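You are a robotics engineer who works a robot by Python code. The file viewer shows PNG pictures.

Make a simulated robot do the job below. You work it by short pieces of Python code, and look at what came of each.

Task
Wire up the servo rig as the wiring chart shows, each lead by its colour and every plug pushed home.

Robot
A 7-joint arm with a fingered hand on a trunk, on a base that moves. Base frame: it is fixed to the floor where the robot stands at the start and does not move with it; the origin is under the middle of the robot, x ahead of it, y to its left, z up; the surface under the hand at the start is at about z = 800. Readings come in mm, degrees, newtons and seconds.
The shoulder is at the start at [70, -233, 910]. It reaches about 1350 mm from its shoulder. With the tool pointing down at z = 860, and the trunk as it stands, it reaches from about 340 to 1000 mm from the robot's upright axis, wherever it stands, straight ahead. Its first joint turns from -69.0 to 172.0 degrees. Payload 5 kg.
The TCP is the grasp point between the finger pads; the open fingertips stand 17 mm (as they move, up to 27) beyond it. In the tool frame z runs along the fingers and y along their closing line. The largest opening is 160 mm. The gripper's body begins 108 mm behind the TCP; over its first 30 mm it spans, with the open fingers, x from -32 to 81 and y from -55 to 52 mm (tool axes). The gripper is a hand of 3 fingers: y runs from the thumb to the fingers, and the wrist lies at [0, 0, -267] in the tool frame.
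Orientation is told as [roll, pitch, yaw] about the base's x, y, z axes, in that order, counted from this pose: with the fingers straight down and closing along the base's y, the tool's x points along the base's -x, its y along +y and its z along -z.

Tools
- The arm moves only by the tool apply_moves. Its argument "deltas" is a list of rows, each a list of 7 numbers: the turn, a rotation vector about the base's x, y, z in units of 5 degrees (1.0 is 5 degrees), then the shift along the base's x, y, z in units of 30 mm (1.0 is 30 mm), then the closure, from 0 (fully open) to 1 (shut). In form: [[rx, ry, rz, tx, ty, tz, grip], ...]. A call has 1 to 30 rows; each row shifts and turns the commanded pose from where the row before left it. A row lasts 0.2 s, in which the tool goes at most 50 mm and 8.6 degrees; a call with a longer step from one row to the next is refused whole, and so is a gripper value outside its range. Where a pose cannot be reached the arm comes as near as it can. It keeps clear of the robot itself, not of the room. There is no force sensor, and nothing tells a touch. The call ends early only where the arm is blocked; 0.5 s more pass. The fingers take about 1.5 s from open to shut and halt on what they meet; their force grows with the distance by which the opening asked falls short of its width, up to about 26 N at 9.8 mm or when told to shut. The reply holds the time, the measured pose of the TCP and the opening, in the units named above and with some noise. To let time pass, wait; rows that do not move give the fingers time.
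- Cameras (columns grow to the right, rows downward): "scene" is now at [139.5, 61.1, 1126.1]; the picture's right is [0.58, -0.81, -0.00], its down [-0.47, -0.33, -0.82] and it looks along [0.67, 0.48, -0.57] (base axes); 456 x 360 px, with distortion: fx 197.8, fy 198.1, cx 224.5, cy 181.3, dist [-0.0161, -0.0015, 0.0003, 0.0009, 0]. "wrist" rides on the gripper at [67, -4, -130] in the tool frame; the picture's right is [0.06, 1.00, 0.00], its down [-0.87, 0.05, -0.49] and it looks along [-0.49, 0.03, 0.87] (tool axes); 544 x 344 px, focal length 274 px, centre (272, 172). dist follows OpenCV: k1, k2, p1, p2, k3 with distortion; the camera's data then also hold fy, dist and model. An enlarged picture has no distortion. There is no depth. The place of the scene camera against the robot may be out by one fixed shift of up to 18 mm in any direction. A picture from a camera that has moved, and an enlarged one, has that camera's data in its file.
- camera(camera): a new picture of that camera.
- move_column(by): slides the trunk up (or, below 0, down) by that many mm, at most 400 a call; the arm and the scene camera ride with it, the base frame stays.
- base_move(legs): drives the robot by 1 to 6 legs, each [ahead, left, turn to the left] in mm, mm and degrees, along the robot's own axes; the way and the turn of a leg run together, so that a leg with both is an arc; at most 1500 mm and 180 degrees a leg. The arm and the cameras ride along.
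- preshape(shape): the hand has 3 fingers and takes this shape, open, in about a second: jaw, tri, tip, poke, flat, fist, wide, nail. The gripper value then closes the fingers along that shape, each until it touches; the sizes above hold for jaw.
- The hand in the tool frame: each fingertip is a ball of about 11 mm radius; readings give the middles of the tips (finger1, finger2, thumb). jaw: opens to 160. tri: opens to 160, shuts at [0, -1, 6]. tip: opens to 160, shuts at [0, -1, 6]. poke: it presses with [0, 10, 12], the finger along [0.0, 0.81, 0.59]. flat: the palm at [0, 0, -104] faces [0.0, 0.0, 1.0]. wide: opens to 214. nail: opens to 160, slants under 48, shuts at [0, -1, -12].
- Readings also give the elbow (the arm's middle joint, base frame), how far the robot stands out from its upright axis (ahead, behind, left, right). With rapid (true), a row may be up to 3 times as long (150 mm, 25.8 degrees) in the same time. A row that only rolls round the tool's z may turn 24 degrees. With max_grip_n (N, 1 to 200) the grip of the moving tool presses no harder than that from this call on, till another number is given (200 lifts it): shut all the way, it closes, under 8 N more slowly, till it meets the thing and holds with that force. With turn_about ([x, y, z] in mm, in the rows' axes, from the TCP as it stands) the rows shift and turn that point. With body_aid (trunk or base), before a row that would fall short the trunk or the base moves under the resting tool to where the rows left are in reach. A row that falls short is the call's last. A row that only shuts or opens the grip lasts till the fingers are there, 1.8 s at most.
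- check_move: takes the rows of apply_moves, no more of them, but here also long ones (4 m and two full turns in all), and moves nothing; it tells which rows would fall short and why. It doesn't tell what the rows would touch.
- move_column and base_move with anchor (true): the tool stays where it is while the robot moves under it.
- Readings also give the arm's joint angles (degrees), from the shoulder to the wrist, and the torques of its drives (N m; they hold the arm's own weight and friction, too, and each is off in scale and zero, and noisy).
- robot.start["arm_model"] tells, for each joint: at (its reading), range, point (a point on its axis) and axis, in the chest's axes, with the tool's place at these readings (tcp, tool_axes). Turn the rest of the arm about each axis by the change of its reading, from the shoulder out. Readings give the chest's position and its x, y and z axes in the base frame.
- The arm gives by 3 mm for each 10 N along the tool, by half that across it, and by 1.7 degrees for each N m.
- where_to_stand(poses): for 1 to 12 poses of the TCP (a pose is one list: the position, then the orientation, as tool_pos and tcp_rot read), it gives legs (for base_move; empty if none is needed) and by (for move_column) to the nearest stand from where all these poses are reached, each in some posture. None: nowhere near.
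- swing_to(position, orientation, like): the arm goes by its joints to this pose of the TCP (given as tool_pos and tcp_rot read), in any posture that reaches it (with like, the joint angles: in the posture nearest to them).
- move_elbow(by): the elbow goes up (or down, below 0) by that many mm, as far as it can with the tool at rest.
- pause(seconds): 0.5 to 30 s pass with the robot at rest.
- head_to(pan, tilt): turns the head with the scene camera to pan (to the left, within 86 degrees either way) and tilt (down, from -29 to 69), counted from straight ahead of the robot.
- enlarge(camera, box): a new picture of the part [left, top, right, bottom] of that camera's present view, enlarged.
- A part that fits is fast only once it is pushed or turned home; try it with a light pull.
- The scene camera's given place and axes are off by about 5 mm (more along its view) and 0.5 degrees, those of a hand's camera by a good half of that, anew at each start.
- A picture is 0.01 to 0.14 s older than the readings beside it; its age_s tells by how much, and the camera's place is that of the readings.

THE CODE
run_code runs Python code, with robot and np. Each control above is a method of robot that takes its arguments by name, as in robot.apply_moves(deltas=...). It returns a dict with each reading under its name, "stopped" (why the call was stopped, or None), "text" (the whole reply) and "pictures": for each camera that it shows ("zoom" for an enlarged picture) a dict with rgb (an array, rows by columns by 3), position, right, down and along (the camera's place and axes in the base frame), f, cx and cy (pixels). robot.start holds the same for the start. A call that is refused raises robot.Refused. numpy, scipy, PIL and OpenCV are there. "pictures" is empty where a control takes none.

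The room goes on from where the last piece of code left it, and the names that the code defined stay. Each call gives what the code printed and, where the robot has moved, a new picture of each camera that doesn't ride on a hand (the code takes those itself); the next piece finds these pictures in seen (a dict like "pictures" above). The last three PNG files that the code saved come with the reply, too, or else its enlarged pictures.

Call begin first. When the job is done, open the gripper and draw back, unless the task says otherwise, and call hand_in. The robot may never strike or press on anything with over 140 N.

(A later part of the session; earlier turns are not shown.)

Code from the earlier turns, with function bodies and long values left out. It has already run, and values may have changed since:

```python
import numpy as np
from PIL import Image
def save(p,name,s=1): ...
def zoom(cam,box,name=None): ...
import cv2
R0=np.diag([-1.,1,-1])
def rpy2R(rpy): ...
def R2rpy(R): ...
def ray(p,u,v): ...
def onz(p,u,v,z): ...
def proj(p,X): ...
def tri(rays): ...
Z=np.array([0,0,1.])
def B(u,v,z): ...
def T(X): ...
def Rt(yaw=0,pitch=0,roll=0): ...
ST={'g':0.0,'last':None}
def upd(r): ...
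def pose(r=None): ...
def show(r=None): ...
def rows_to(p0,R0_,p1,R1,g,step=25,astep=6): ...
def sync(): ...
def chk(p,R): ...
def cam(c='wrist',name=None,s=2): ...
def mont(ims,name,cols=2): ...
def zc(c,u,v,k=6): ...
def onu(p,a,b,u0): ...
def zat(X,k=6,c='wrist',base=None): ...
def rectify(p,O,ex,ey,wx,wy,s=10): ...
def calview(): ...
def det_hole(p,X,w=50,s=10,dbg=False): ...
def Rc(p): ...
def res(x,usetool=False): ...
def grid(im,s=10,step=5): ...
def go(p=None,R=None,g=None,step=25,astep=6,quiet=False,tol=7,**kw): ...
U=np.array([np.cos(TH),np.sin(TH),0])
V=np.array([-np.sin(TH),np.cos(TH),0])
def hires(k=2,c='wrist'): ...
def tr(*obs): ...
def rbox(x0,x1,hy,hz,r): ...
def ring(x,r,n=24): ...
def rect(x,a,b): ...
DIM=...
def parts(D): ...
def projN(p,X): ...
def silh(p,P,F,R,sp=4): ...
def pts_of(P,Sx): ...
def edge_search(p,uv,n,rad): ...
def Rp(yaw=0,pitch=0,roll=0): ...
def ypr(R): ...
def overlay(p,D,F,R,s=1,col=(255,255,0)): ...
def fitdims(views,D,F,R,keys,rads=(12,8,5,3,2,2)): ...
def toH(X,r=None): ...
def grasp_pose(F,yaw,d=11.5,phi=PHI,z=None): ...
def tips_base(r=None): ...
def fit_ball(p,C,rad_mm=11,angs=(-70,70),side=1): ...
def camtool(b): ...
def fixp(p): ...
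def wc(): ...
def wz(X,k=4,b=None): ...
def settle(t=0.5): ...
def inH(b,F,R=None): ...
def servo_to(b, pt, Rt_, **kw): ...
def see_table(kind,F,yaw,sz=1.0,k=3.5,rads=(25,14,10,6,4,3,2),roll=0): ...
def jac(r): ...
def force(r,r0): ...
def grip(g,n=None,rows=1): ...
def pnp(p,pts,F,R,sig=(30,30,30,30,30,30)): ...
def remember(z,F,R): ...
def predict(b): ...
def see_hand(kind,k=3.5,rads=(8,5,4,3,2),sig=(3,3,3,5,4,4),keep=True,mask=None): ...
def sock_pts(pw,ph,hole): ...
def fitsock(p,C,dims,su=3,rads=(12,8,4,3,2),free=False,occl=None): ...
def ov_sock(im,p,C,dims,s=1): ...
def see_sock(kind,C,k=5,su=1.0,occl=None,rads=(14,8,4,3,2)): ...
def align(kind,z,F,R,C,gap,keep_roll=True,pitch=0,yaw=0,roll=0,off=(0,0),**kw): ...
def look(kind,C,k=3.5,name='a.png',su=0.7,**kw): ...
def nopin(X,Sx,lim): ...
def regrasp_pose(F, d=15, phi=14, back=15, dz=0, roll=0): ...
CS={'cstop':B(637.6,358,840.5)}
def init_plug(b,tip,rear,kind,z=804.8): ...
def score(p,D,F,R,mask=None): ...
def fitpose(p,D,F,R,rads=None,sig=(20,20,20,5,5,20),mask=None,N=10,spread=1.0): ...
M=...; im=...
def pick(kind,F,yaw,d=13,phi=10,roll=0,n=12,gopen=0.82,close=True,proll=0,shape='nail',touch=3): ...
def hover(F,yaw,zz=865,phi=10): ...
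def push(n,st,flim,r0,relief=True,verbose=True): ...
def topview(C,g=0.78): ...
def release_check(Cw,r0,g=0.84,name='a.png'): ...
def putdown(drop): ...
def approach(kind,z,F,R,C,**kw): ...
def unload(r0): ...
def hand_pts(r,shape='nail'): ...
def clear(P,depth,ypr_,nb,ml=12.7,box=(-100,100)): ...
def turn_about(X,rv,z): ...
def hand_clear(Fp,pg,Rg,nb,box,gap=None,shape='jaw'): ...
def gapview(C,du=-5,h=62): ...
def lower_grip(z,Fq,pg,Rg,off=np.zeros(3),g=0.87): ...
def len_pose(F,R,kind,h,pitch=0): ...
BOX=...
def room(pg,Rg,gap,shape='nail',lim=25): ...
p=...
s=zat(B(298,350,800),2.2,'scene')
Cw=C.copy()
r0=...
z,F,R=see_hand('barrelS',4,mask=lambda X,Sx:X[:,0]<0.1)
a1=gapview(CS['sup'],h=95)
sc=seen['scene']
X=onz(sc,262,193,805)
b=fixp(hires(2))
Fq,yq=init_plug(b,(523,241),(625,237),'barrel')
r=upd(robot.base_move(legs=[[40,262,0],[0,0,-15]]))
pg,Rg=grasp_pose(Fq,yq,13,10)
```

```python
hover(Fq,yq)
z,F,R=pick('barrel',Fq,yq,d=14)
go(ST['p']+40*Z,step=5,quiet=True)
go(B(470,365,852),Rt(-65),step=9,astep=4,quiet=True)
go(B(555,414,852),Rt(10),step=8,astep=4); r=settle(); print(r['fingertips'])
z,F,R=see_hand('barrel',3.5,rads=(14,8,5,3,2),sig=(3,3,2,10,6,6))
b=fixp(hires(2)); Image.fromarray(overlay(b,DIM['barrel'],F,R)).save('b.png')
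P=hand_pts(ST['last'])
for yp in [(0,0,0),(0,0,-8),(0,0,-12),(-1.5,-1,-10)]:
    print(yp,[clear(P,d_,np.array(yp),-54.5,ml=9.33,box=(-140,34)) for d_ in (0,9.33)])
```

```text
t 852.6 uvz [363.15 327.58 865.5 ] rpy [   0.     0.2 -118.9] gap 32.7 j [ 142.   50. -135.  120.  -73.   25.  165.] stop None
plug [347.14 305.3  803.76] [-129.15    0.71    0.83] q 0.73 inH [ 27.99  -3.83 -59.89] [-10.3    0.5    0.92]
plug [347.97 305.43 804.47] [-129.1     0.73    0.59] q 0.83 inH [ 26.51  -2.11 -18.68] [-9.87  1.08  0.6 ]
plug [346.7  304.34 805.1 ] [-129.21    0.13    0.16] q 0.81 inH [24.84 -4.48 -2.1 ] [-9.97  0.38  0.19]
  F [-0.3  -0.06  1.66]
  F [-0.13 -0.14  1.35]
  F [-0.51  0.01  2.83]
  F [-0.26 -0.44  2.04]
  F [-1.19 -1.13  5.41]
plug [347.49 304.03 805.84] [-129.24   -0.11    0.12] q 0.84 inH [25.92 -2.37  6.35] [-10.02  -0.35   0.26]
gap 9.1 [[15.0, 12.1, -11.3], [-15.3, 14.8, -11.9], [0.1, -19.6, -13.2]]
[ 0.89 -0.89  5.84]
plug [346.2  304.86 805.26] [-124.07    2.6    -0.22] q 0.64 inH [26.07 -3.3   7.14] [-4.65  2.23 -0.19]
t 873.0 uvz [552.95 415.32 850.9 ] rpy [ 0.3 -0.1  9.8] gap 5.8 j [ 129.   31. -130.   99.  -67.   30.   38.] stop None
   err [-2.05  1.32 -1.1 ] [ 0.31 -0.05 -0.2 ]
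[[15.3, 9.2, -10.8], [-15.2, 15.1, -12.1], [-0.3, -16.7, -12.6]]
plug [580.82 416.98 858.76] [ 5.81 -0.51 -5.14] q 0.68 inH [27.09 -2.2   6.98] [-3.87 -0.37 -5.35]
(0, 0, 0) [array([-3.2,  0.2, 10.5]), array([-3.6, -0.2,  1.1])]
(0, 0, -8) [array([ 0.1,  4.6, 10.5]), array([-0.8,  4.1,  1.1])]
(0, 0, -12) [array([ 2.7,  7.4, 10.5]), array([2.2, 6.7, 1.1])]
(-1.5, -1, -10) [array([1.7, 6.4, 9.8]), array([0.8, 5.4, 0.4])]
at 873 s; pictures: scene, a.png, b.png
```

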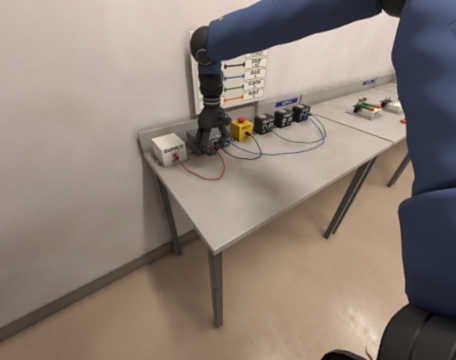

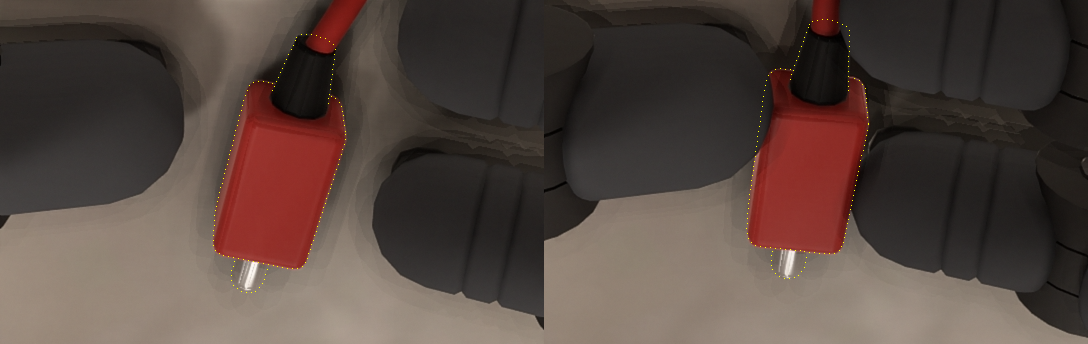

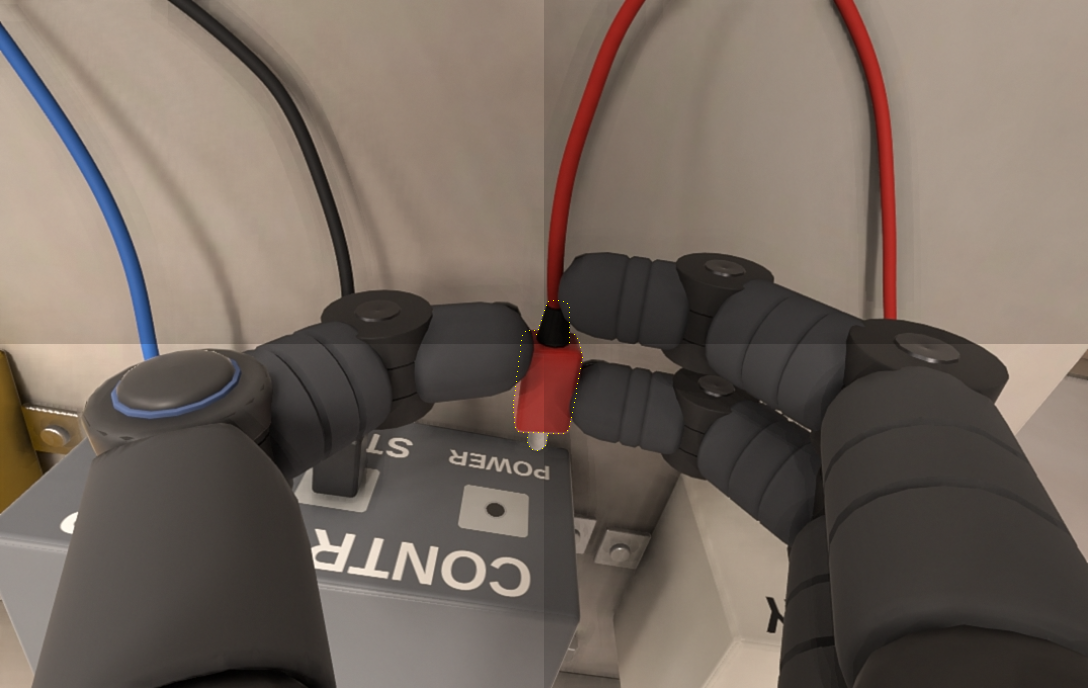

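```python
print([clear(P,d_,np.array((1,0,-15)),-54.5,ml=9.33,box=(-140,34)) for d_ in (0,9.33)])
C=onu(b,495,510,638); zs,C=see_sock('barrel',C,su=10)
align('barrel',z,F,R,C,5,keep_roll=False,pitch=0,roll=-15,yaw=1,off=(0,10),quiet=True); r0=settle()
go(ST['p']-10*Z,step=3,quiet=True); r=settle(); print(force(r,r0))
z,F,R,C=look('barrel',C,su=10,k=4); e=T(F+R[:,0]*9.33-C); Cw=C.copy()
go(ST['p']+B(-e[0]-3,-e[1],-e[2]),quiet=True); r0=settle()
z,F,R,C=look('barrel',C,su=3,k=4); e=T(F+R[:,0]*9.33-C); Cw=C.copy()
if np.abs(e[1:]).max()<1.2:
    go(ST['p']+B(-e[0]-1.5,-e[1]*.7,-e[2]*.7),quiet=True); r0=settle(); print(T(camtool(wc())[0]))
    hit=push(5,1.3,8,r0)
    z,F,R,C=look('barrel',Cw,su=1,k=4,mask=lambda X,Sx:X[:,0]<1,name='b.png')
```

```text
[array([ 4.6,  9. , 11. ]), array([4.3, 8.4, 1.7])]
sock [636.89 413.46 840.16] q 0.9
[ 0.53 -0.23 -1.36]
plug [622.08 413.24 840.49] [  1.31   0.57 -14.37] q 0.66 inH [26.76 -2.23  7.42] [-3.88  0.11 -4.48]
sock [636.81 412.54 839.84] q 0.75 | tip-sock [-5.4   0.91  0.56] F-sock [-14.73   0.7    0.66]
plug [625.24 413.53 842.33] [  1.28   0.53 -14.22] q 0.66 inH [26.74 -2.23  7.44] [-3.9   0.08 -4.34]
sock [637.41 412.83 841.26] q 0.66 | tip-sock [-2.84  0.91  0.98] F-sock [-12.17   0.7    1.07]
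[599.62 410.72 831.54]
  F [ 0.58  0.46 -0.11] tcp [602.81 410.69 833.28] 5.8
  F [-1.08  0.09  0.01] tcp [602.58 410.92 834.1 ] 5.4
  F [-2.1   0.32  0.28] tcp [603.67 409.75 831.27] 5.4
  F [-3.28  0.79 -0.19] tcp [604.54 411.28 833.28] 5.4
  F [-5.51  0.79  0.32] tcp [605.1  410.26 832.07] 5.4
plug [631.53 411.96 839.63] [  1.52  -0.58 -16.63] q 0.53 inH [26.36 -1.94  7.76] [-3.65 -0.88 -6.79]
sock [637.88 412.13 839.23] q 0.56 | tip-sock [2.98 0.08 0.5 ] F-sock [-6.35 -0.17  0.4 ]
at 885 s; pictures: scene, a.png, b.png
```

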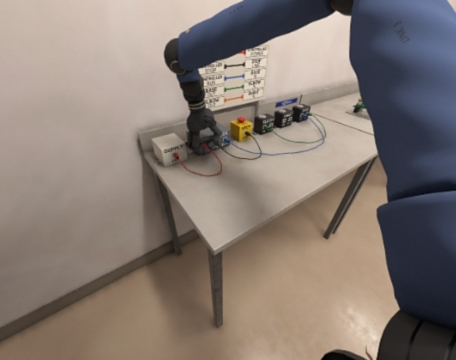

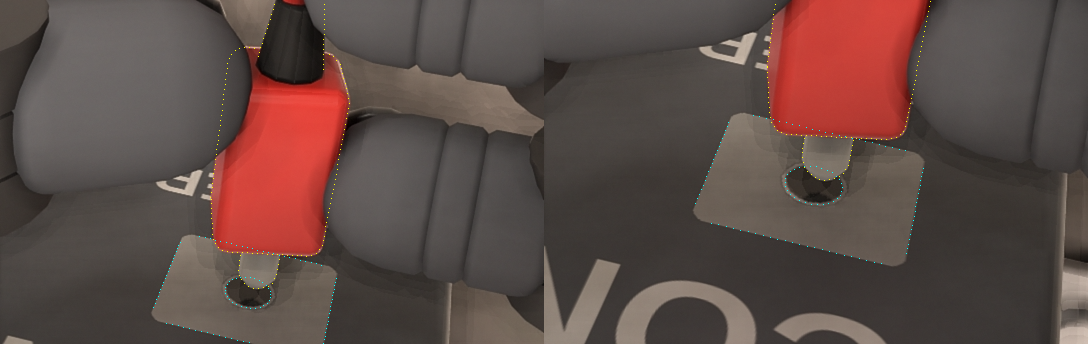

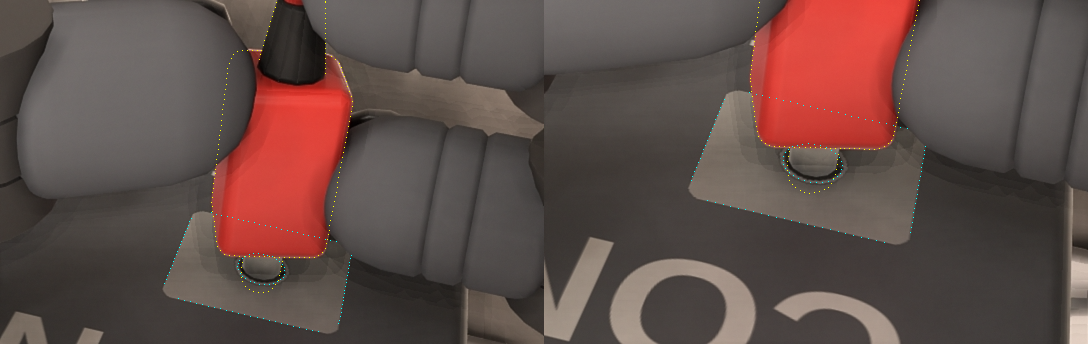

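```python
grip(1.0,18,2)
hit=push(14,1.3,23,r0)
z,F,R=see_hand('barrel',4,mask=lambda X,Sx:X[:,0]<0.1); print(T(F-Cw))
mont([overlay(z,DIM['barrel'],F,R,2)],'b.png',1)
CS['pow']=Cw
unload(r0); grip(0.875,8); sync()
go(ST['p']+B(0,2,15),step=4,quiet=True); go(ST['p']+B(-6,0,70),step=10,quiet=True)
a1=gapview(CS['pow'],h=95); a2=gapview(CS['cstop'],h=95); mont([a1[1],a2[1]],'a.png',2)
```

```text
gap 5.0 [[15.3, 9.2, -10.8], [-15.1, 15.4, -11.9], [0.3, -16.3, -13.9]]
  F [-7.32  0.73 -0.49] tcp [605.64 410.9  833.37] 5.2
  F [-8.75  0.88  0.36] tcp [606.05 410.88 832.92] 5.2
  F [-11.54   0.48   0.12] tcp [607.86 409.99 832.11] 5.2
  F [-8.21  1.17  0.4 ] tcp [609.02 409.43 832.97] 5.2
  F [-8.9   1.26 -0.01] tcp [610.92 409.2  833.68] 5.2
  F [-8.98  1.03 -0.01] tcp [610.92 409.2  833.68] 5.2
  F [-13.76   2.48   1.35] tcp [611.24 409.   833.71] 5.2
  F [-20.85   1.97   2.68] tcp [611.14 410.78 833.14] 5.3
  F [-21.04   1.48   2.51] tcp [611.21 410.87 833.15] 5.3
  F [-25.04   2.28   1.24] tcp [611.47 410.86 833.53] 5.3
plug [637.43 412.39 839.96] [  0.73   0.67 -18.12] q 0.5 inH [25.89 -1.84  6.64] [-4.12  0.43 -8.25]
[ 0.02 -0.44 -1.3 ]
unloaded [-3.55  0.24  0.31]
gap 20.4 [[14.7, 20.9, -11.2], [-15.3, 21.4, -11.7], [0.1, -21.8, -12.8]]
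cam [ -5.05   2.16 215.25]
cam [ -5.52   0.63 214.51]
at 907 s; pictures: scene, b.png, a.png
```

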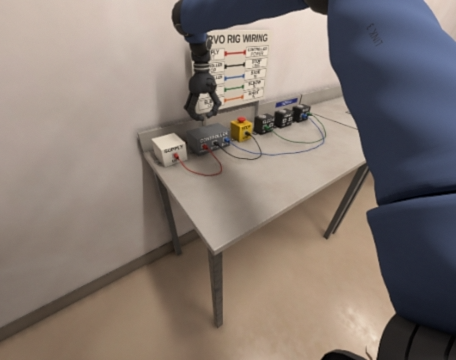

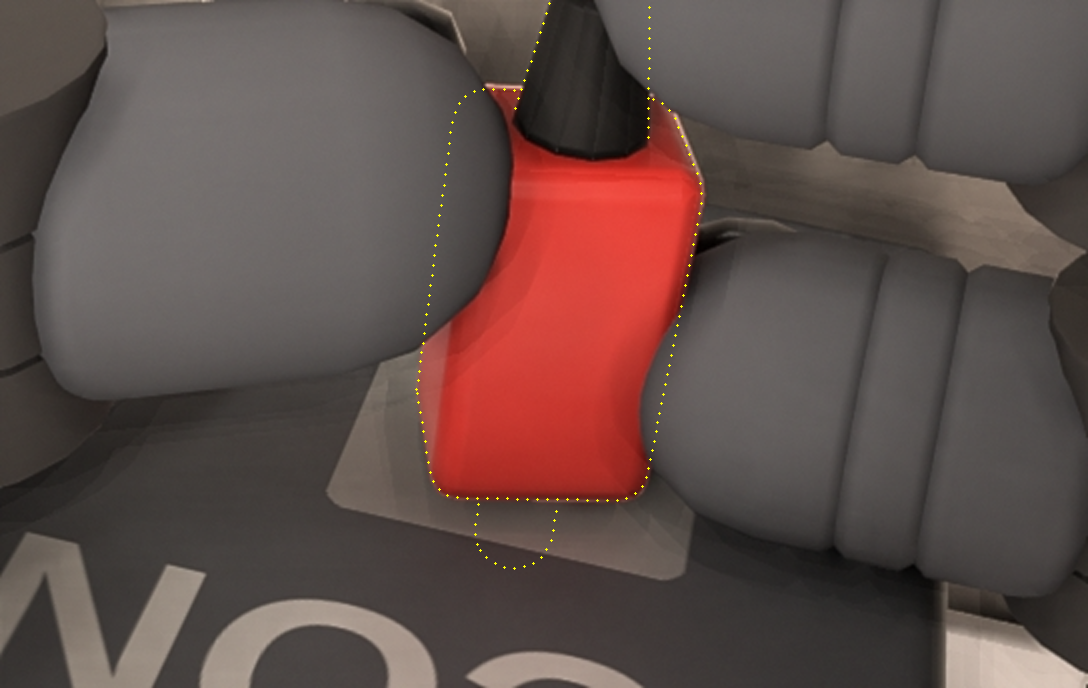

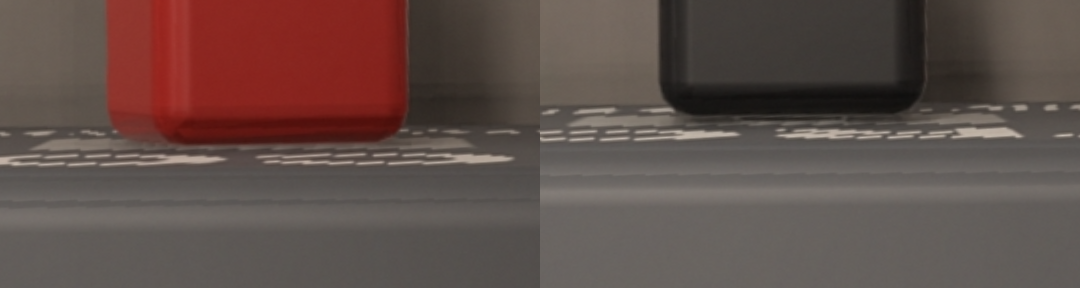

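```python
go(B(570,358,950),Rt(),quiet=True); upd(robot.preshape(shape='jaw')); grip(0.85,200); sync()
Cw=CS['cstop']; Fp=Cw-0.4*U
pg,Rg=regrasp_pose(Fp,15.5,14,15,1,0); print(hand_clear(Fp,pg,Rg,54.5,(-85,90),23),hand_clear(Fp,pg,Rg,-54.5,(-85,90),23))
b=wc(); servo_to(b,pg+30*Z,Rg,step=10); settle()
b=wc(); remember(b,Fp,Rp(0,0,-4))
z,F,R,C=look('jack',Cw,su=1,k=4,mask=lambda X,Sx:X[:,0]<0.1,rads=(20,12,8,5,3,2),sig=(3,3,1,6,2,3))
```

```text
gap 23.4 [[14.8, 21.4, 5.7], [-15.1, 20.8, 5.9], [-0.5, -24.4, 4.3]]
[(np.float64(-1.3), np.float64(5.1)), (np.float64(-1.3), np.float64(4.7))] [(np.float64(5.2), np.float64(5.1)), (np.float64(5.2), np.float64(4.7))]
t 915.6 uvz [609.33 357.1  875.8 ] rpy [ -3.8 -14.6  14.4] gap 24.1 j [ 127.   39. -124.   98.  -66.   16.   29.] stop None
   err [-0.22  1.38  1.22] [-0.08 -0.12 -0.11]
plug [637.95 357.56 840.02] [-0.3  -1.44 -2.75] q 0.56 inH [ 18.52  -3.09 -43.21] [-14.22  13.52  -2.73]
sock [637.19 357.34 841.26] q 0.32 | tip-sock [30.65  0.06 -0.49] F-sock [ 0.76  0.21 -1.24]
at 916 s; pictures: scene, a.png
```

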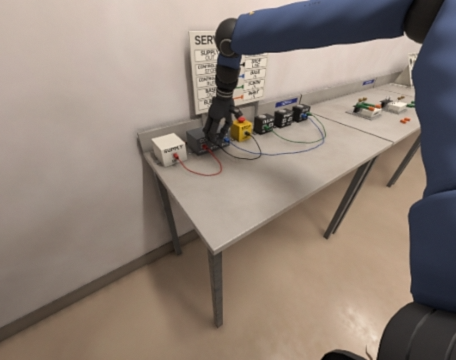

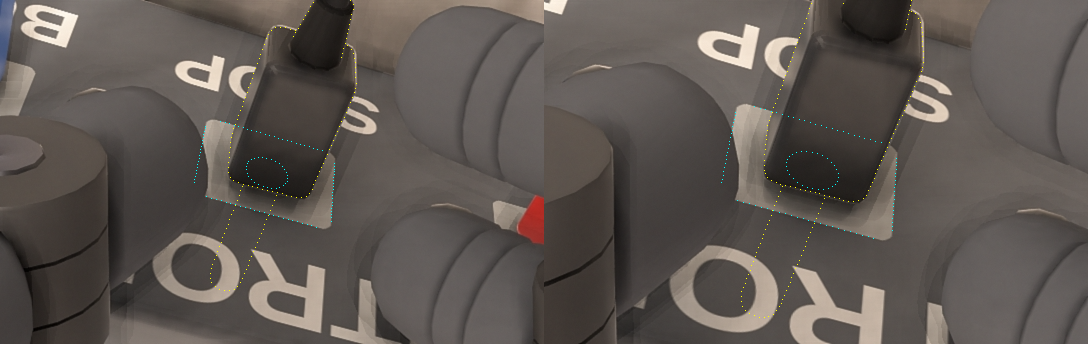

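```python
Fq=C-0.4*U
pg,Rg=regrasp_pose(Fp,15.5,14,15,1.5,7); print(hand_clear(Fp,pg,Rg,54.5,(-85,90),21),hand_clear(Fp,pg,Rg,-54.5,(-85,90),21))
pg,Rg=regrasp_pose(Fq,15.5,14,15,1.5,7)
servo_to(z,pg+25*Z,Rg,step=5,quiet=True); settle(); b=wc(); remember(b,Fq,Rp(0,0,-3))
z,F,R=see_hand('jack',4,mask=lambda X,Sx:X[:,0]<0.1,rads=(20,12,8,5,3,2),sig=(3,3,0.7,4,2,3))
pg,Rg=regrasp_pose(F,15.5,14,15,1.5,7)
lower_grip(z,F,pg,Rg,off=-0.5*V,g=0.865)
z,F,R=see_hand('jack',4,mask=lambda X,Sx:X[:,0]<0.1,rads=(20,12,8,5,3,2),sig=(3,3,1,4,2,3)); o1=overlay(z,DIM['jack'],F,R)
p_,R_=camtool(z); tp=[T(p_+R_@np.array(t)-F) for t in ST['last']['fingertips']]; print(tp)
go(ST['p']-V*np.clip((tp[1][1]+tp[2][1]+1)/2,-1.5,1.5),quiet=True); r0=settle()
r=grip(1.0,22,4); print(force(r,r0))
hit=push(10,1.2,26,r0)
z,F,R=see_hand('jack',4,mask=lambda X,Sx:X[:,0]<0.1,rads=(14,8,5,3,2)); mont([o1,overlay(z,DIM['jack'],F,R)],'b.png',2)
unload(r0); grip(0.87,8); sync()
go(ST['p']+B(0,-1,15),step=4,quiet=True); go(ST['p']+B(-6,0,70),step=10,quiet=True)
a1=gapview(CS['pow'],h=85); a2=gapview(CS['cstop'],h=85); a3=gapview(CS['bus'],h=85); mont([a1[1],a2[1],a3[1]],'a.png',3)
```

```text
[(np.float64(3.7), np.float64(5.3)), (np.float64(3.7), np.float64(4.9))] [(np.float64(2.4), np.float64(5.3)), (np.float64(2.4), np.float64(4.9))]
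plug [637.54 356.86 840.34] [ 0.42  0.75 -1.33] q 0.56 inH [ 17.84  -5.81 -34.92] [-13.84  15.75  -8.39]
gap 22.3 [[14.8, 18.8, 4.6], [-14.9, 18.4, 4.9], [0.1, -20.2, 3.4]]
[ 0.16 -0.01  0.34]
[-0.12 -0.14  0.78]
[0.03 0.11 0.79]
plug [637.86 359.19 840.87] [-0.19 -0.64 -3.11] q 0.6 inH [ 25.54  -3.79 -12.01] [-14.25  14.24 -10.29]
[array([-45.4 ,  14.83,  -3.73]), array([-17.82,  21.39,   4.07]), array([-21.35, -24.51,  -1.28])]
gap 6.3 [[15.4, 8.4, 6.6], [-15.2, 11.2, 5.9], [0.0, -16.8, 4.6]]
[ 0.66  0.27 -0.76]
  F [-3.58  0.47 -0.95] tcp [610.94 355.15 843.3 ] 6.5
  F [-6.03 -0.41 -0.76] tcp [611.05 355.48 843.27] 6.5
  F [-9.33  0.27 -0.61] tcp [611.22 355.35 843.31] 6.5
  F [-16.16   1.09  -2.32] tcp [611.48 355.67 843.27] 6.1
  F [-17.63   1.11  -0.1 ] tcp [611.51 355.61 843.14] 6.1
  F [-21.71   1.27  -1.36] tcp [611.83 355.43 843.  ] 6.1
  F [-24.66   2.29  -1.62] tcp [611.16 355.37 842.43] 6.0
  F [-27.38   0.92  -1.25] tcp [611.57 355.31 842.26] 6.1
plug [636.66 357.66 841.17] [1.08 1.78 0.55] q 0.49 inH [23.74 -3.72 -7.69] [-13.26  16.58  -6.4 ]
unloaded [-2.61 -1.23 -1.03]
gap 21.7 [[15.1, 20.9, 7.3], [-14.9, 20.8, 6.2], [-0.6, -23.4, 4.4]]
cam [ -3.74   1.61 214.75]
cam [ -3.83   2.49 214.01]
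cam [ -3.57   0.83 214.92]
at 949 s; pictures: scene, b.png, a.png
```

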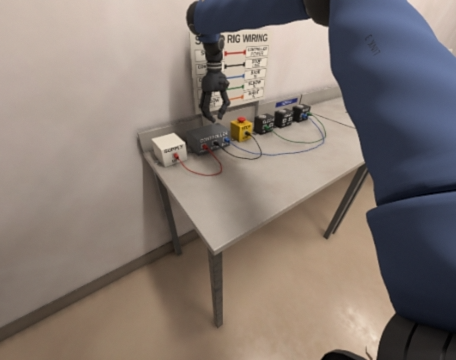

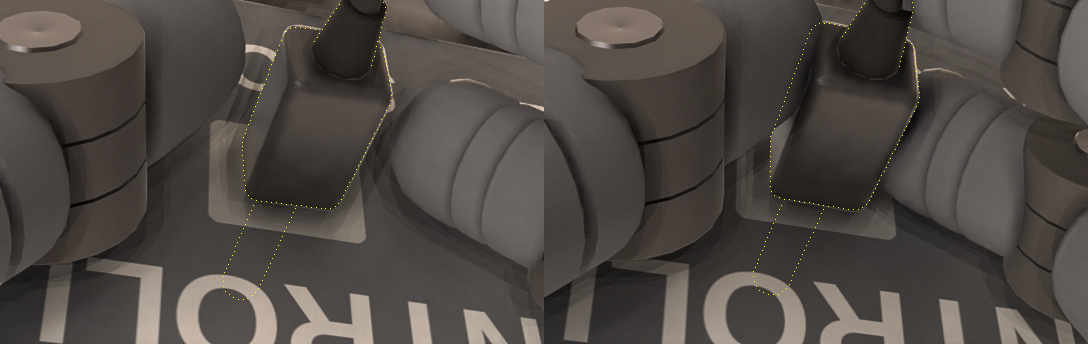

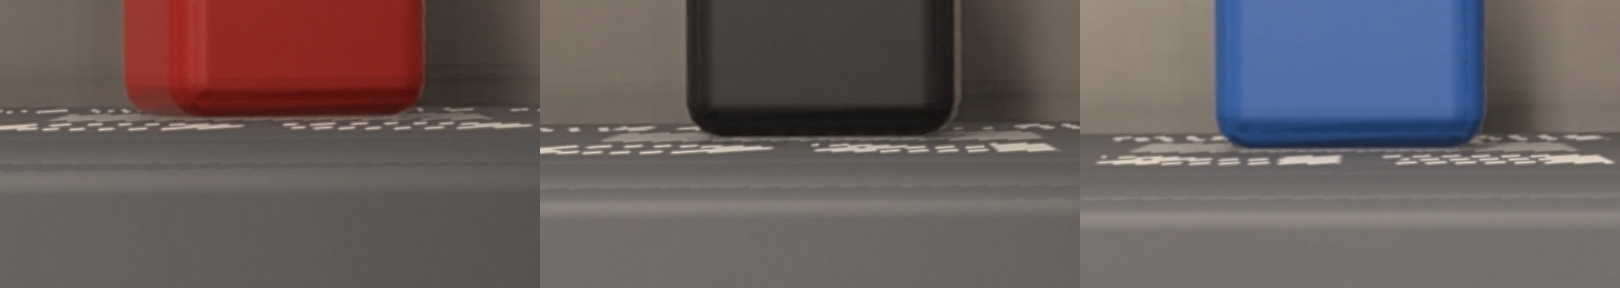

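```python
go(B(500,420,1010),Rt(-15),step=35,quiet=True)
r=upd(robot.base_move(legs=[[0,0,15],[0,-680,0],[70,0,0]])); print(r['stopped'],T(list(r['robot x, y, heading'][:2])+[0]),r['robot x, y, heading'][2]-18.6); sync(); show()
upd(robot.preshape(shape='nail')); grip(0.92,200)
go(B(480,130,1050),Rt(-90),step=35,astep=8); robot.head_to(pan=0,tilt=12); r=settle()
p,R=pose(r); M=R@R0
s=zat(p+M@np.array([0,0,170.]),1.5,'scene')
im=rectify(s,p+M@np.array([0,0,160.]),M[:,0],-M[:,2],240,360,2.5); im=np.clip(im.astype(float)*1.5,0,255).astype(np.uint8)
im=cv2.resize(im,None,fx=1.2,fy=1.2); Image.fromarray(grid(im,3,20)).save('a.png')
```

```text
None [-92.7  139.34   0.  ] 0.09999999999999787
t 958.5 uvz [ 652.2   -96.15 1008.9 ] rpy [-0.3  0.  -0.5] gap 21.2 j [ 142.   31. -129.  100.  -76.   40.   59.] stop None
gap 13.5 [[15.1, 16.6, -11.4], [-15.0, 18.3, -11.7], [-0.9, -18.2, -12.9]]
STOPPED None time: 966.5
tool_pos: [429.9, 269.6, 1046.5]
tcp_rot: [0.0, -0.5, -66.3]
finger_gap: 13.5
shape: nail
fingertips: [[15.1, 16.6, -11.4], [-15.0, 18.3, -11.7], [-0.9, -18.2, -12.9]]
joint angles: [136.5, 24.3, -100.4, 113.7, -82.0, 42.0, 173.0]
joint torques: [37.99, 0.84, 12.43, -11.11, 0.11, 0.17, 0 ... , -360.0]
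trunk travel left (down, up): [-420.0, 520.0]
robot x, y, heading: [-132.5, 102.5, 18.7]
stands out: [670.0, 280.0, 280.0, 515.0]
chest position: [-130.0, 103.0, 1028.9]
chest axes: [[0.9491, 0.3148, -0.0035], [-0.3148, 0.9491, 0.0025], [0.0041, -0.0013, 1.0]]
head pan, tilt: [-19.9, 38.1]
Traceback (most recent call last):
  File "code112", line 5, in <module>
    go(B(480,130,1050),Rt(-90),step=35,astep=8); robot.head_to(pan=0,tilt=12); r=settle()
    ~~^^^^^^^^^^^^^^^^^^^^^^^^^^^^^^^^^^^^^^^^^
  File "code15", line 9, in go
    print('STOPPED',r['stopped'],r['text'][:300],'...',r['text'][-300:]); ST['p'],ST['R']=pose(r); raise RuntimeError('stopped')
                                                                                                   ^^^^^^^^^^^^^^^^^^^^^^^^^^^^^
RuntimeError: stopped
at 966 s; pictures: scene
```

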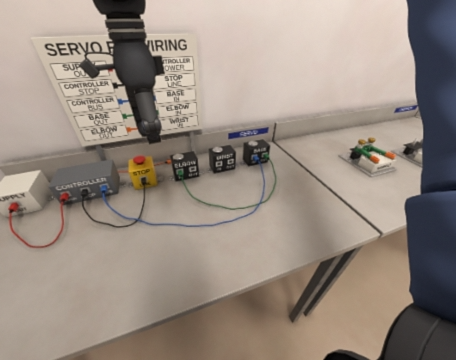

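```python
robot.head_to(pan=0,tilt=8); r=sync()
p,R=pose(r); M=R@R0
s=zat(p+M@np.array([0,0,170.]),1.4,'scene')
im=rectify(s,p+M@np.array([0,0,160.]),M[:,0],-M[:,2],240,360,3); im=np.clip(im.astype(float)*1.5,0,255).astype(np.uint8)
Image.fromarray(grid(im,3,20)).save('a.png'); print(M.T@(s['position']-p))
```

```text
[ -54.77 -415.55  251.06]
at 968 s; pictures: scene, a.png
```

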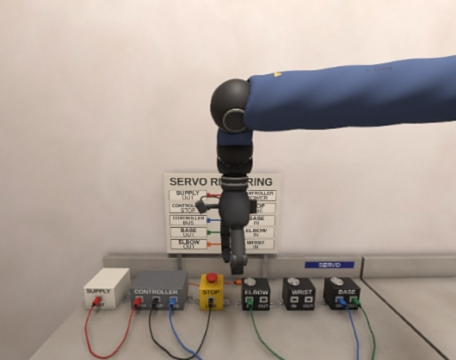

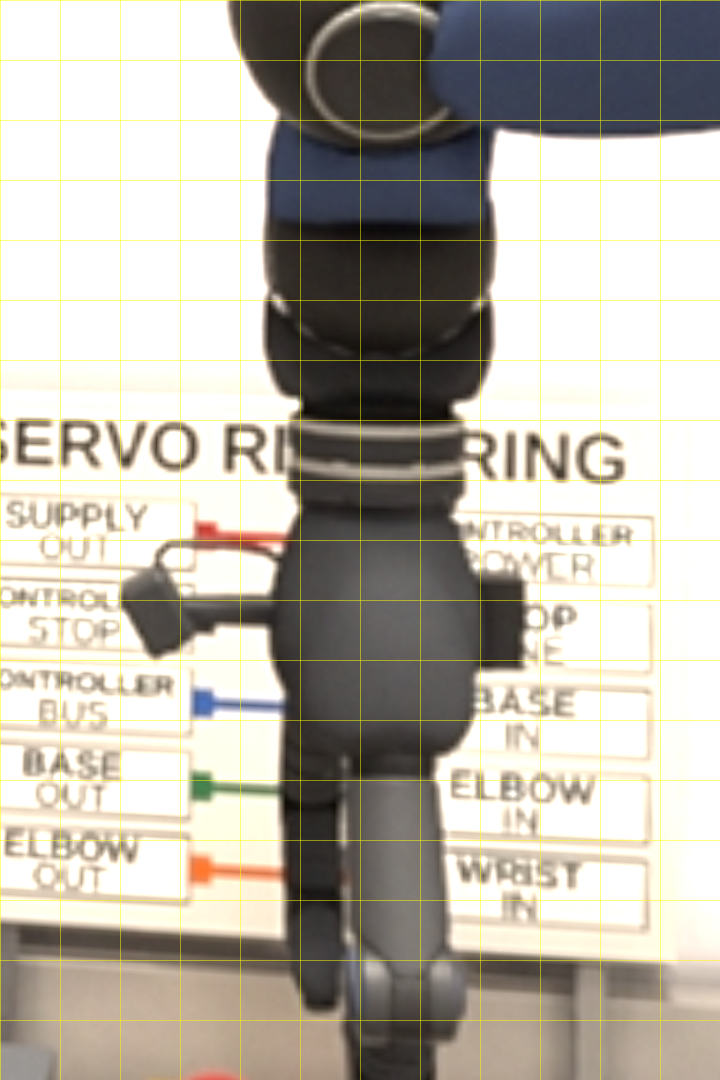

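```python
def room(pg,Rg,gap,shape='nail',lim=20):
    r={'fingertips':[[15,gap/2+10.5,-12 if shape=='nail' else 6],[-15,gap/2+10.5,-12 if shape=='nail' else 6],[0,-gap/2-11.5,-13 if shape=='nail' else 5]]}
    G=lambda a,b,c:np.array(np.meshgrid(np.linspace(*a),np.linspace(*b),np.linspace(*c))).reshape(3,-1).T
    an=np.linspace(0,2*np.pi,24); w_=np.vstack([np.c_[rr*np.cos(an),rr*np.sin(an),np.full(24,h)] for h,rr in [(180,32),(210,40),(240,40),(270,40),(300,45),(330,56),(360,56)]])
    PP={'fing':hand_pts(r,shape),'palm':G((-35,35,8),(-57,57,12),(100,170,6)),'cam':G((-87,-35,10),(-20,10,5),(113,160,6)),'plate':G((35,49,3),(-35,35,8),(117,152,4)),'wrist':w_}; out={}
    for k,P in PP.items():
        Q=(P@(Rg@R0).T+pg)@Rp()
        for n,bx in BOX.items():
            bx=np.array(bx,float); d=np.abs(Q-bx.mean(1))-(bx[:,1]-bx[:,0])/2; m=(np.linalg.norm(np.maximum(d,0),axis=1)+np.minimum(d.max(1),0)).min()
            if m<lim: out[k+'-'+n]=round(float(m),1)
    return out
BOX['horn1']=((650,686),(40,77),(877,885));BOX['horn2']=((650,686),(-105,-68),(877,885));BOX['horn3']=((650,686),(-252,-214),(877,885))
robot.head_to(pan=-5,tilt=35)
go(B(620,60,1000),Rt(0,-13),step=35,astep=8,quiet=True)
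print(room(B(742,55,900),Rt(0,-13),13))
go(B(700,55,940),quiet=True); settle(); b1=fixp(hires(2))
go(B(742,55,900),step=10); settle(); b=fixp(hires(2)); save(b1,'a.png'); save(b,'b.png')
```

```text
{'fing-chart': 16.7}
t 975.8 uvz [739.75  54.28 900.6 ] rpy [  0.3 -12.4  -0.3] gap 13.5 j [ 132.   21. -126.  100.  -61.   22.   76.] stop None
   err [-2.25 -0.72  0.6 ] [ 0.29  0.6  -0.23]
at 976 s; pictures: scene, a.png, b.png
```

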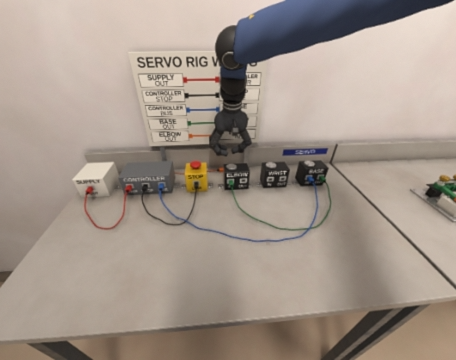

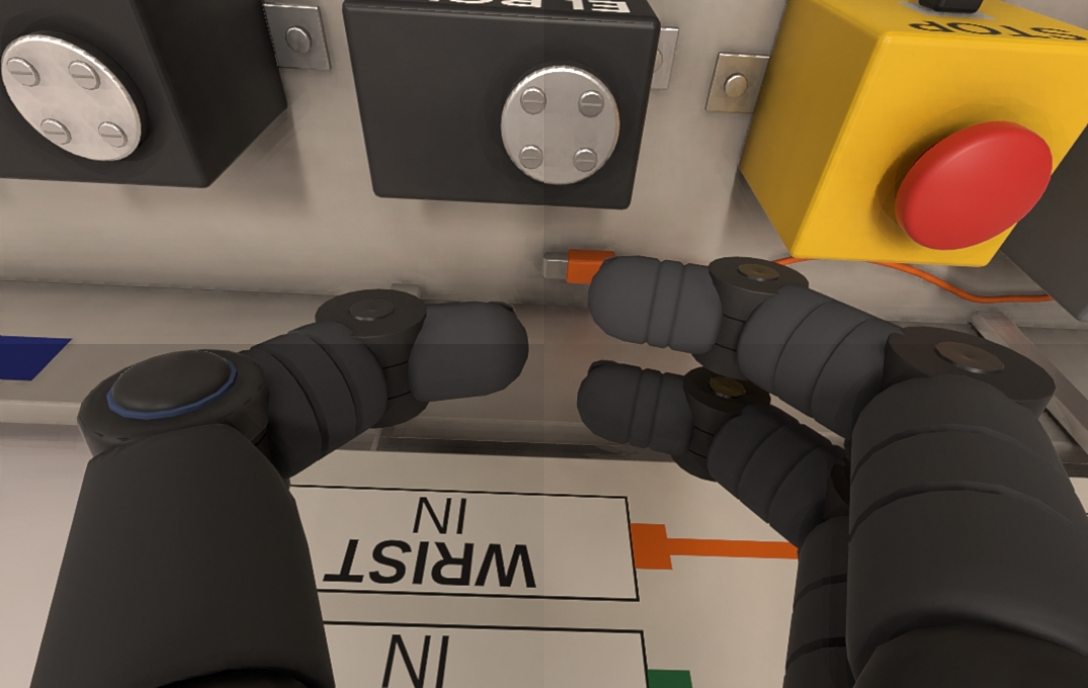

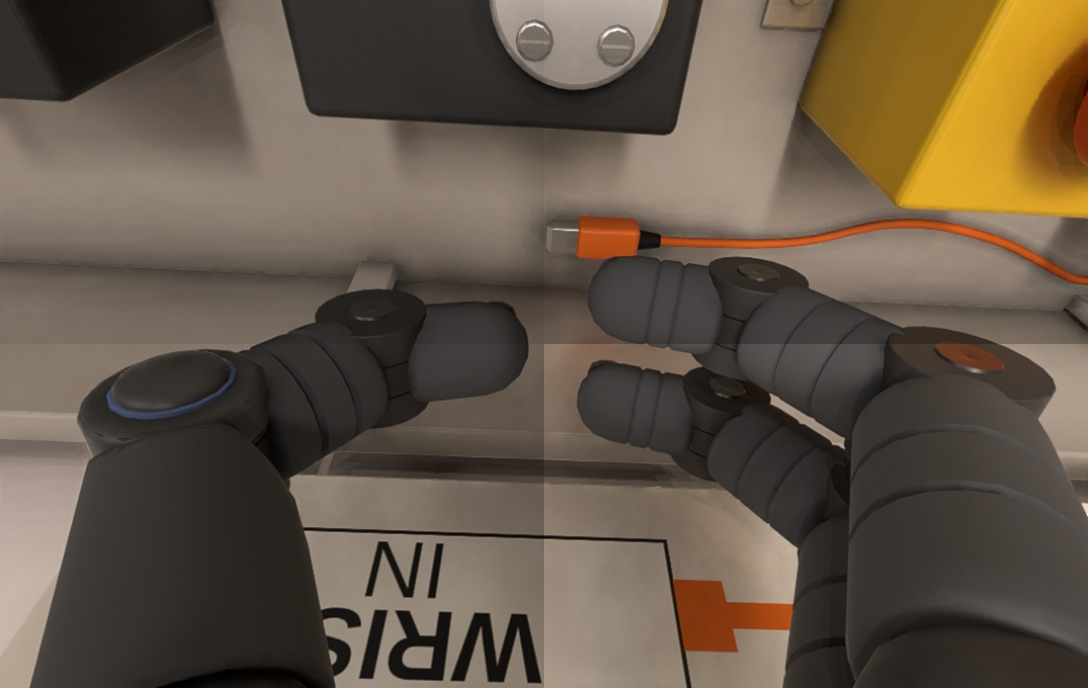

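```python
print('label corner',tr((b1,626,497),(b,665,541)),'orange mark',tr((b1,668,568),(b,737,651)))
print('chart bottom',T(onu(b,540,488,785)),T(onu(b1,540,458,785)))
print('elbow back',tr((b1,627,207),(b,670,133)),tr((b1,376,195),(b,311,112)),'stop corner',tr((b1,793,258),(b,898,205)),'horn',T(onz(b1,560,125,884)))
print('backboard',T(onz(b,500,280,798.5)),'post',T(onz(b,377,261,798.5)))
F,yaw=init_plug(b,(547,236),(660,241),'usb')
z,F,R=see_table('usb',F,yaw,k=5,rads=(10,6,4,3,2)); mont([overlay(z,DIM['usb'],F,R)],'a.png',1)
Fo=F.copy()
def press_pose(X,lean,gap):
    Rg=Rt(0,-lean); return X-(Rg@R0)@np.array([15,gap/2+10.5-1,0.6]),Rg
for lean in (13,15):
  for gap in (13,30):
    top=F+B(1,14,6.4)
    pg,Rg=press_pose(top,lean,gap); print(lean,gap,T(pg),room(pg,Rg,gap)); print('    end',room(pg+B(-28,-25,0),Rg,gap))
```

```text
label corner (array([777.82,  86.95, 942.12]), array([0.1, 0.1])) orange mark (array([775.07,  97.64, 969.15]), array([0.4, 0.4]))
chart bottom [785.    54.68 923.27] [785.    56.06 921.05]
elbow back (array([699.32,  82.54, 873.16]), array([0.1, 0.1])) (array([698.03,  -6.11, 877.08]), array([0.3, 0.3])) stop corner (array([712.03, 145.11, 880.52]), array([0.3, 0.3])) horn [667.68  55.72 884.  ]
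backboard [801.34  34.55 798.5 ] post [794.21 -22.79 798.5 ]
len 49.490070463079945 yaw -89.28449432756835
plug [769.96  67.97 807.83] [-90.08  -0.79   0.59] q 0.86 inH [  8.01  11.78 -98.29] [-89.67  -0.99 -12.02]
13 13 [756.48  65.97 810.27] {'fing-stop': 8.8, 'palm-chart': 15.9, 'cam-horn1': 16.2, 'plate-chart': 6.1}
    end {'fing-elbow': -3.2, 'fing-horn1': 6.1, 'palm-horn1': 14.8}
13 30 [756.48  57.47 810.27] {'fing-stop': 8.8, 'palm-chart': 15.9, 'cam-horn1': 16.2, 'plate-chart': 6.1}
    end {'fing-wrist': 10.9, 'fing-elbow': -3.2, 'fing-horn1': 2.8, 'palm-horn1': 14.8}
15 13 [756.63  65.97 809.76] {'fing-stop': 7.9, 'palm-chart': 19.4, 'palm-horn1': 16.5, 'cam-elbow': 19.4, 'cam-horn1': 12.9, 'plate-chart': 10.3}
    end {'fing-elbow': -3.8, 'fing-horn1': 3.7, 'palm-horn1': 12.3}
15 30 [756.63  57.47 809.76] {'fing-stop': 7.9, 'palm-chart': 19.4, 'palm-horn1': 16.5, 'cam-elbow': 19.4, 'cam-horn1': 12.9, 'plate-chart': 10.3}
    end {'fing-wrist': 10.6, 'fing-elbow': -3.8, 'fing-horn1': 0.8, 'palm-horn1': 12.3}
at 976 s; pictures: a.png
```

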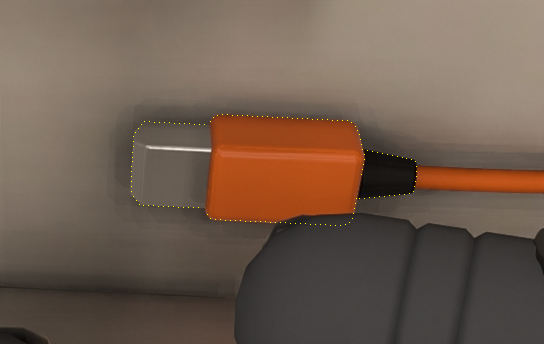

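```python
grip(0.72); go(B(715,130,935),step=15,quiet=True); settle(); c1=fixp(hires(2))
go(B(715,20,935),step=15,quiet=True); settle(); c2=fixp(hires(2))
mont([c1,c2],'a.png',1)
```

```text
gap 46.6 [[14.5, 33.1, -12.1], [-15.0, 33.2, -12.4], [0.1, -34.8, -12.5]]
at 982 s; pictures: scene, a.png
```

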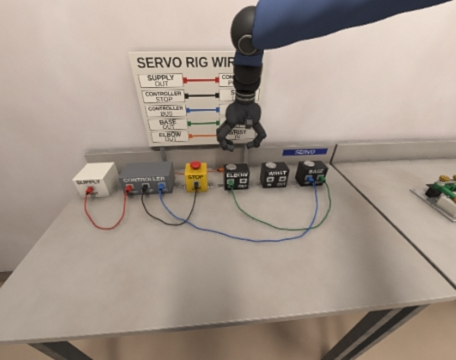

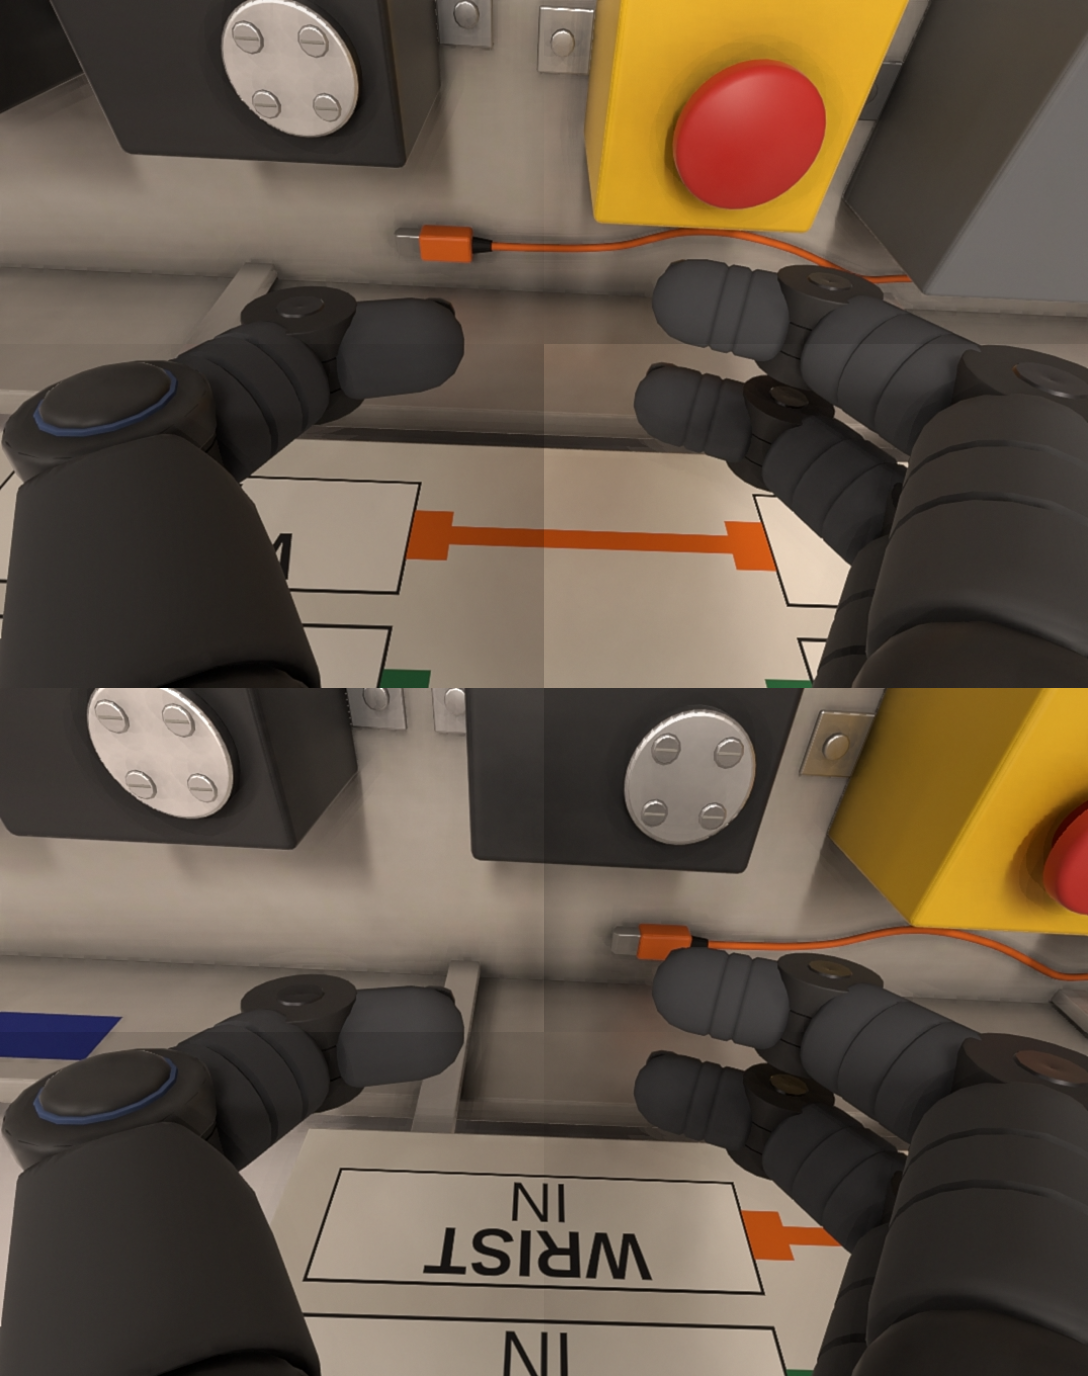

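```python
o=688
print(tr((c1,420,483),(c2,733,1183-o)),tr((c1,398,593),(c2,764,1294-o)),tr((c1,391,627),(c2,773,1328-o)))
print('plug',tr((c1,491,246),(c2,708,943-o)),tr((c1,420,243),(c2,639,941-o)))
print('elbow',tr((c1,403,165),(c2,746,871-o)),'chart corner',T(onu(c2,310,1129-o,785)))
```

```text
(array([785.58,  89.29, 935.66]), array([0.6, 0.6])) (array([786.11,  89.35, 973.89]), array([0.4, 0.4])) (array([786.38,  89.28, 983.47]), array([0.4, 0.4]))
plug (array([768.31, 104.1 , 805.82]), array([1.1, 1.1])) (array([768.41,  68.42, 806.72]), array([0.8, 0.8]))
elbow (array([695.66,  82.18, 877.2 ]), array([0.6, 0.6])) chart corner [785.   -64.75 919.04]
at 982 s; pictures: none, as the robot has not moved
```

```python
grip(0.92)
Fo=B(768.5,68.3,805.5)
pg,Rg=press_pose(Fo+B(0.5,14,6.4),14,13)
go(B(738,62,900),Rg,step=12,quiet=True); go(B(744,63,840),step=8,quiet=True); r0=settle()
z,F,R=see_table('usb',Fo,-90,k=3.5,rads=(20,10,6,4,3,2)); o1=overlay(z,DIM['usb'],F,R)
pg,Rg=press_pose(F+B(0.5,14,6.4),14,13); print(T(pg),room(pg,Rg,13))
servo_to(z,pg+7*Z,Rg,step=5,quiet=True); r=settle(); print(force(r,r0))
z,F,R=see_table('usb',F,-90,k=3,rads=(20,10,6,4,3,2)); o2=overlay(z,DIM['usb'],F,R)
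p_,R_=camtool(z); print([T(p_+R_@np.array(t)-F) for t in ST['last']['fingertips']])
mont([o1,o2,zat(F+80*Z,4,'scene')],'a.png',2)
```

```text
gap 11.5 [[14.8, 15.0, -11.8], [-15.7, 16.9, -12.9], [0.5, -18.2, -13.9]]
plug [771.13  68.23 806.52] [-89.52   0.67   0.07] q 0.53 inH [ 19.88   3.76 -40.52] [-89.64   0.59 -13.27]
[757.22  66.23 808.71] {'fing-stop': 8.5, 'palm-chart': 17.0, 'palm-horn1': 17.9, 'cam-horn1': 13.1, 'plate-chart': 7.5}
[ 0.2  -0.15 -0.77]
plug [771.46  67.5  805.85] [-91.12   0.07  -0.03] q 0.46 inH [ 12.07   1.89 -11.26] [-91.14  -0.31 -14.25]
[array([-32.17,  15.35,  16.7 ]), array([-2.43, 14.97, 24.33]), array([-17.9 , -20.64,  20.35])]
at 990 s; pictures: scene, a.png
```

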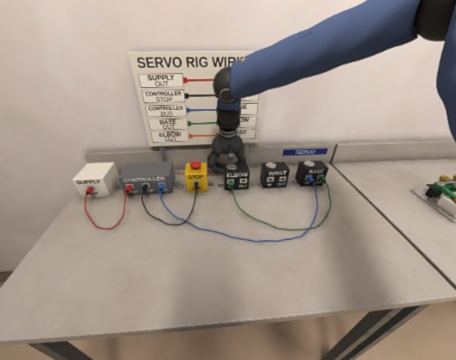

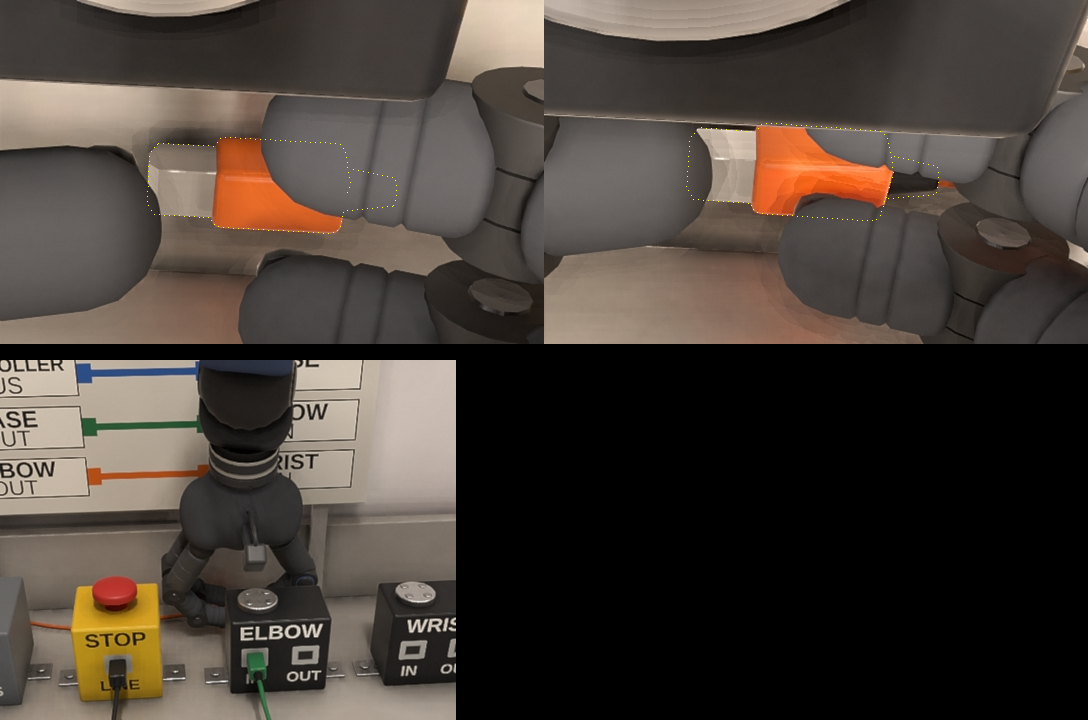

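```python
def press(r0,first,fz=2.8,n=8):
    go(ST['p']-first*Z,step=3,quiet=True)
    for i in range(n):
        go(ST['p']-0.8*Z,quiet=True,tol=12); r=settle(); f_=force(r,r0)
        if f_[2]>fz: break
    print('press',f_,i)
r0=settle(); press(r0,4.5)
z,F,R=see_table('usb',F,-90,k=3,rads=(10,6,4,3,2)); o1=overlay(z,DIM['usb'],F,R)
go(ST['p']+B(-5,-25,0),step=2.5,quiet=True); r=settle(); print(force(r,r0))
z,F,R=see_table('usb',F+B(-5,-25,0),-90,k=3,rads=(20,10,6,4,3,2)); o2=overlay(z,DIM['usb'],F,R)
mont([o1,o2],'a.png',2)
```

```text
press [ 0.46 -0.46  3.06] 2
plug [770.86  66.9  805.6 ] [-91.42   0.18   0.06] q 0.27 inH [12.96  0.85 -6.77] [-91.41  -0.37 -14.24]
[ 0.69 -0.36 -0.02]
plug [764.9   42.12 805.63] [-93.83   0.03   0.  ] q 0.15 inH [12.24  0.2  -5.68] [-93.76  -0.96 -14.15]
at 997 s; pictures: scene, a.png
```

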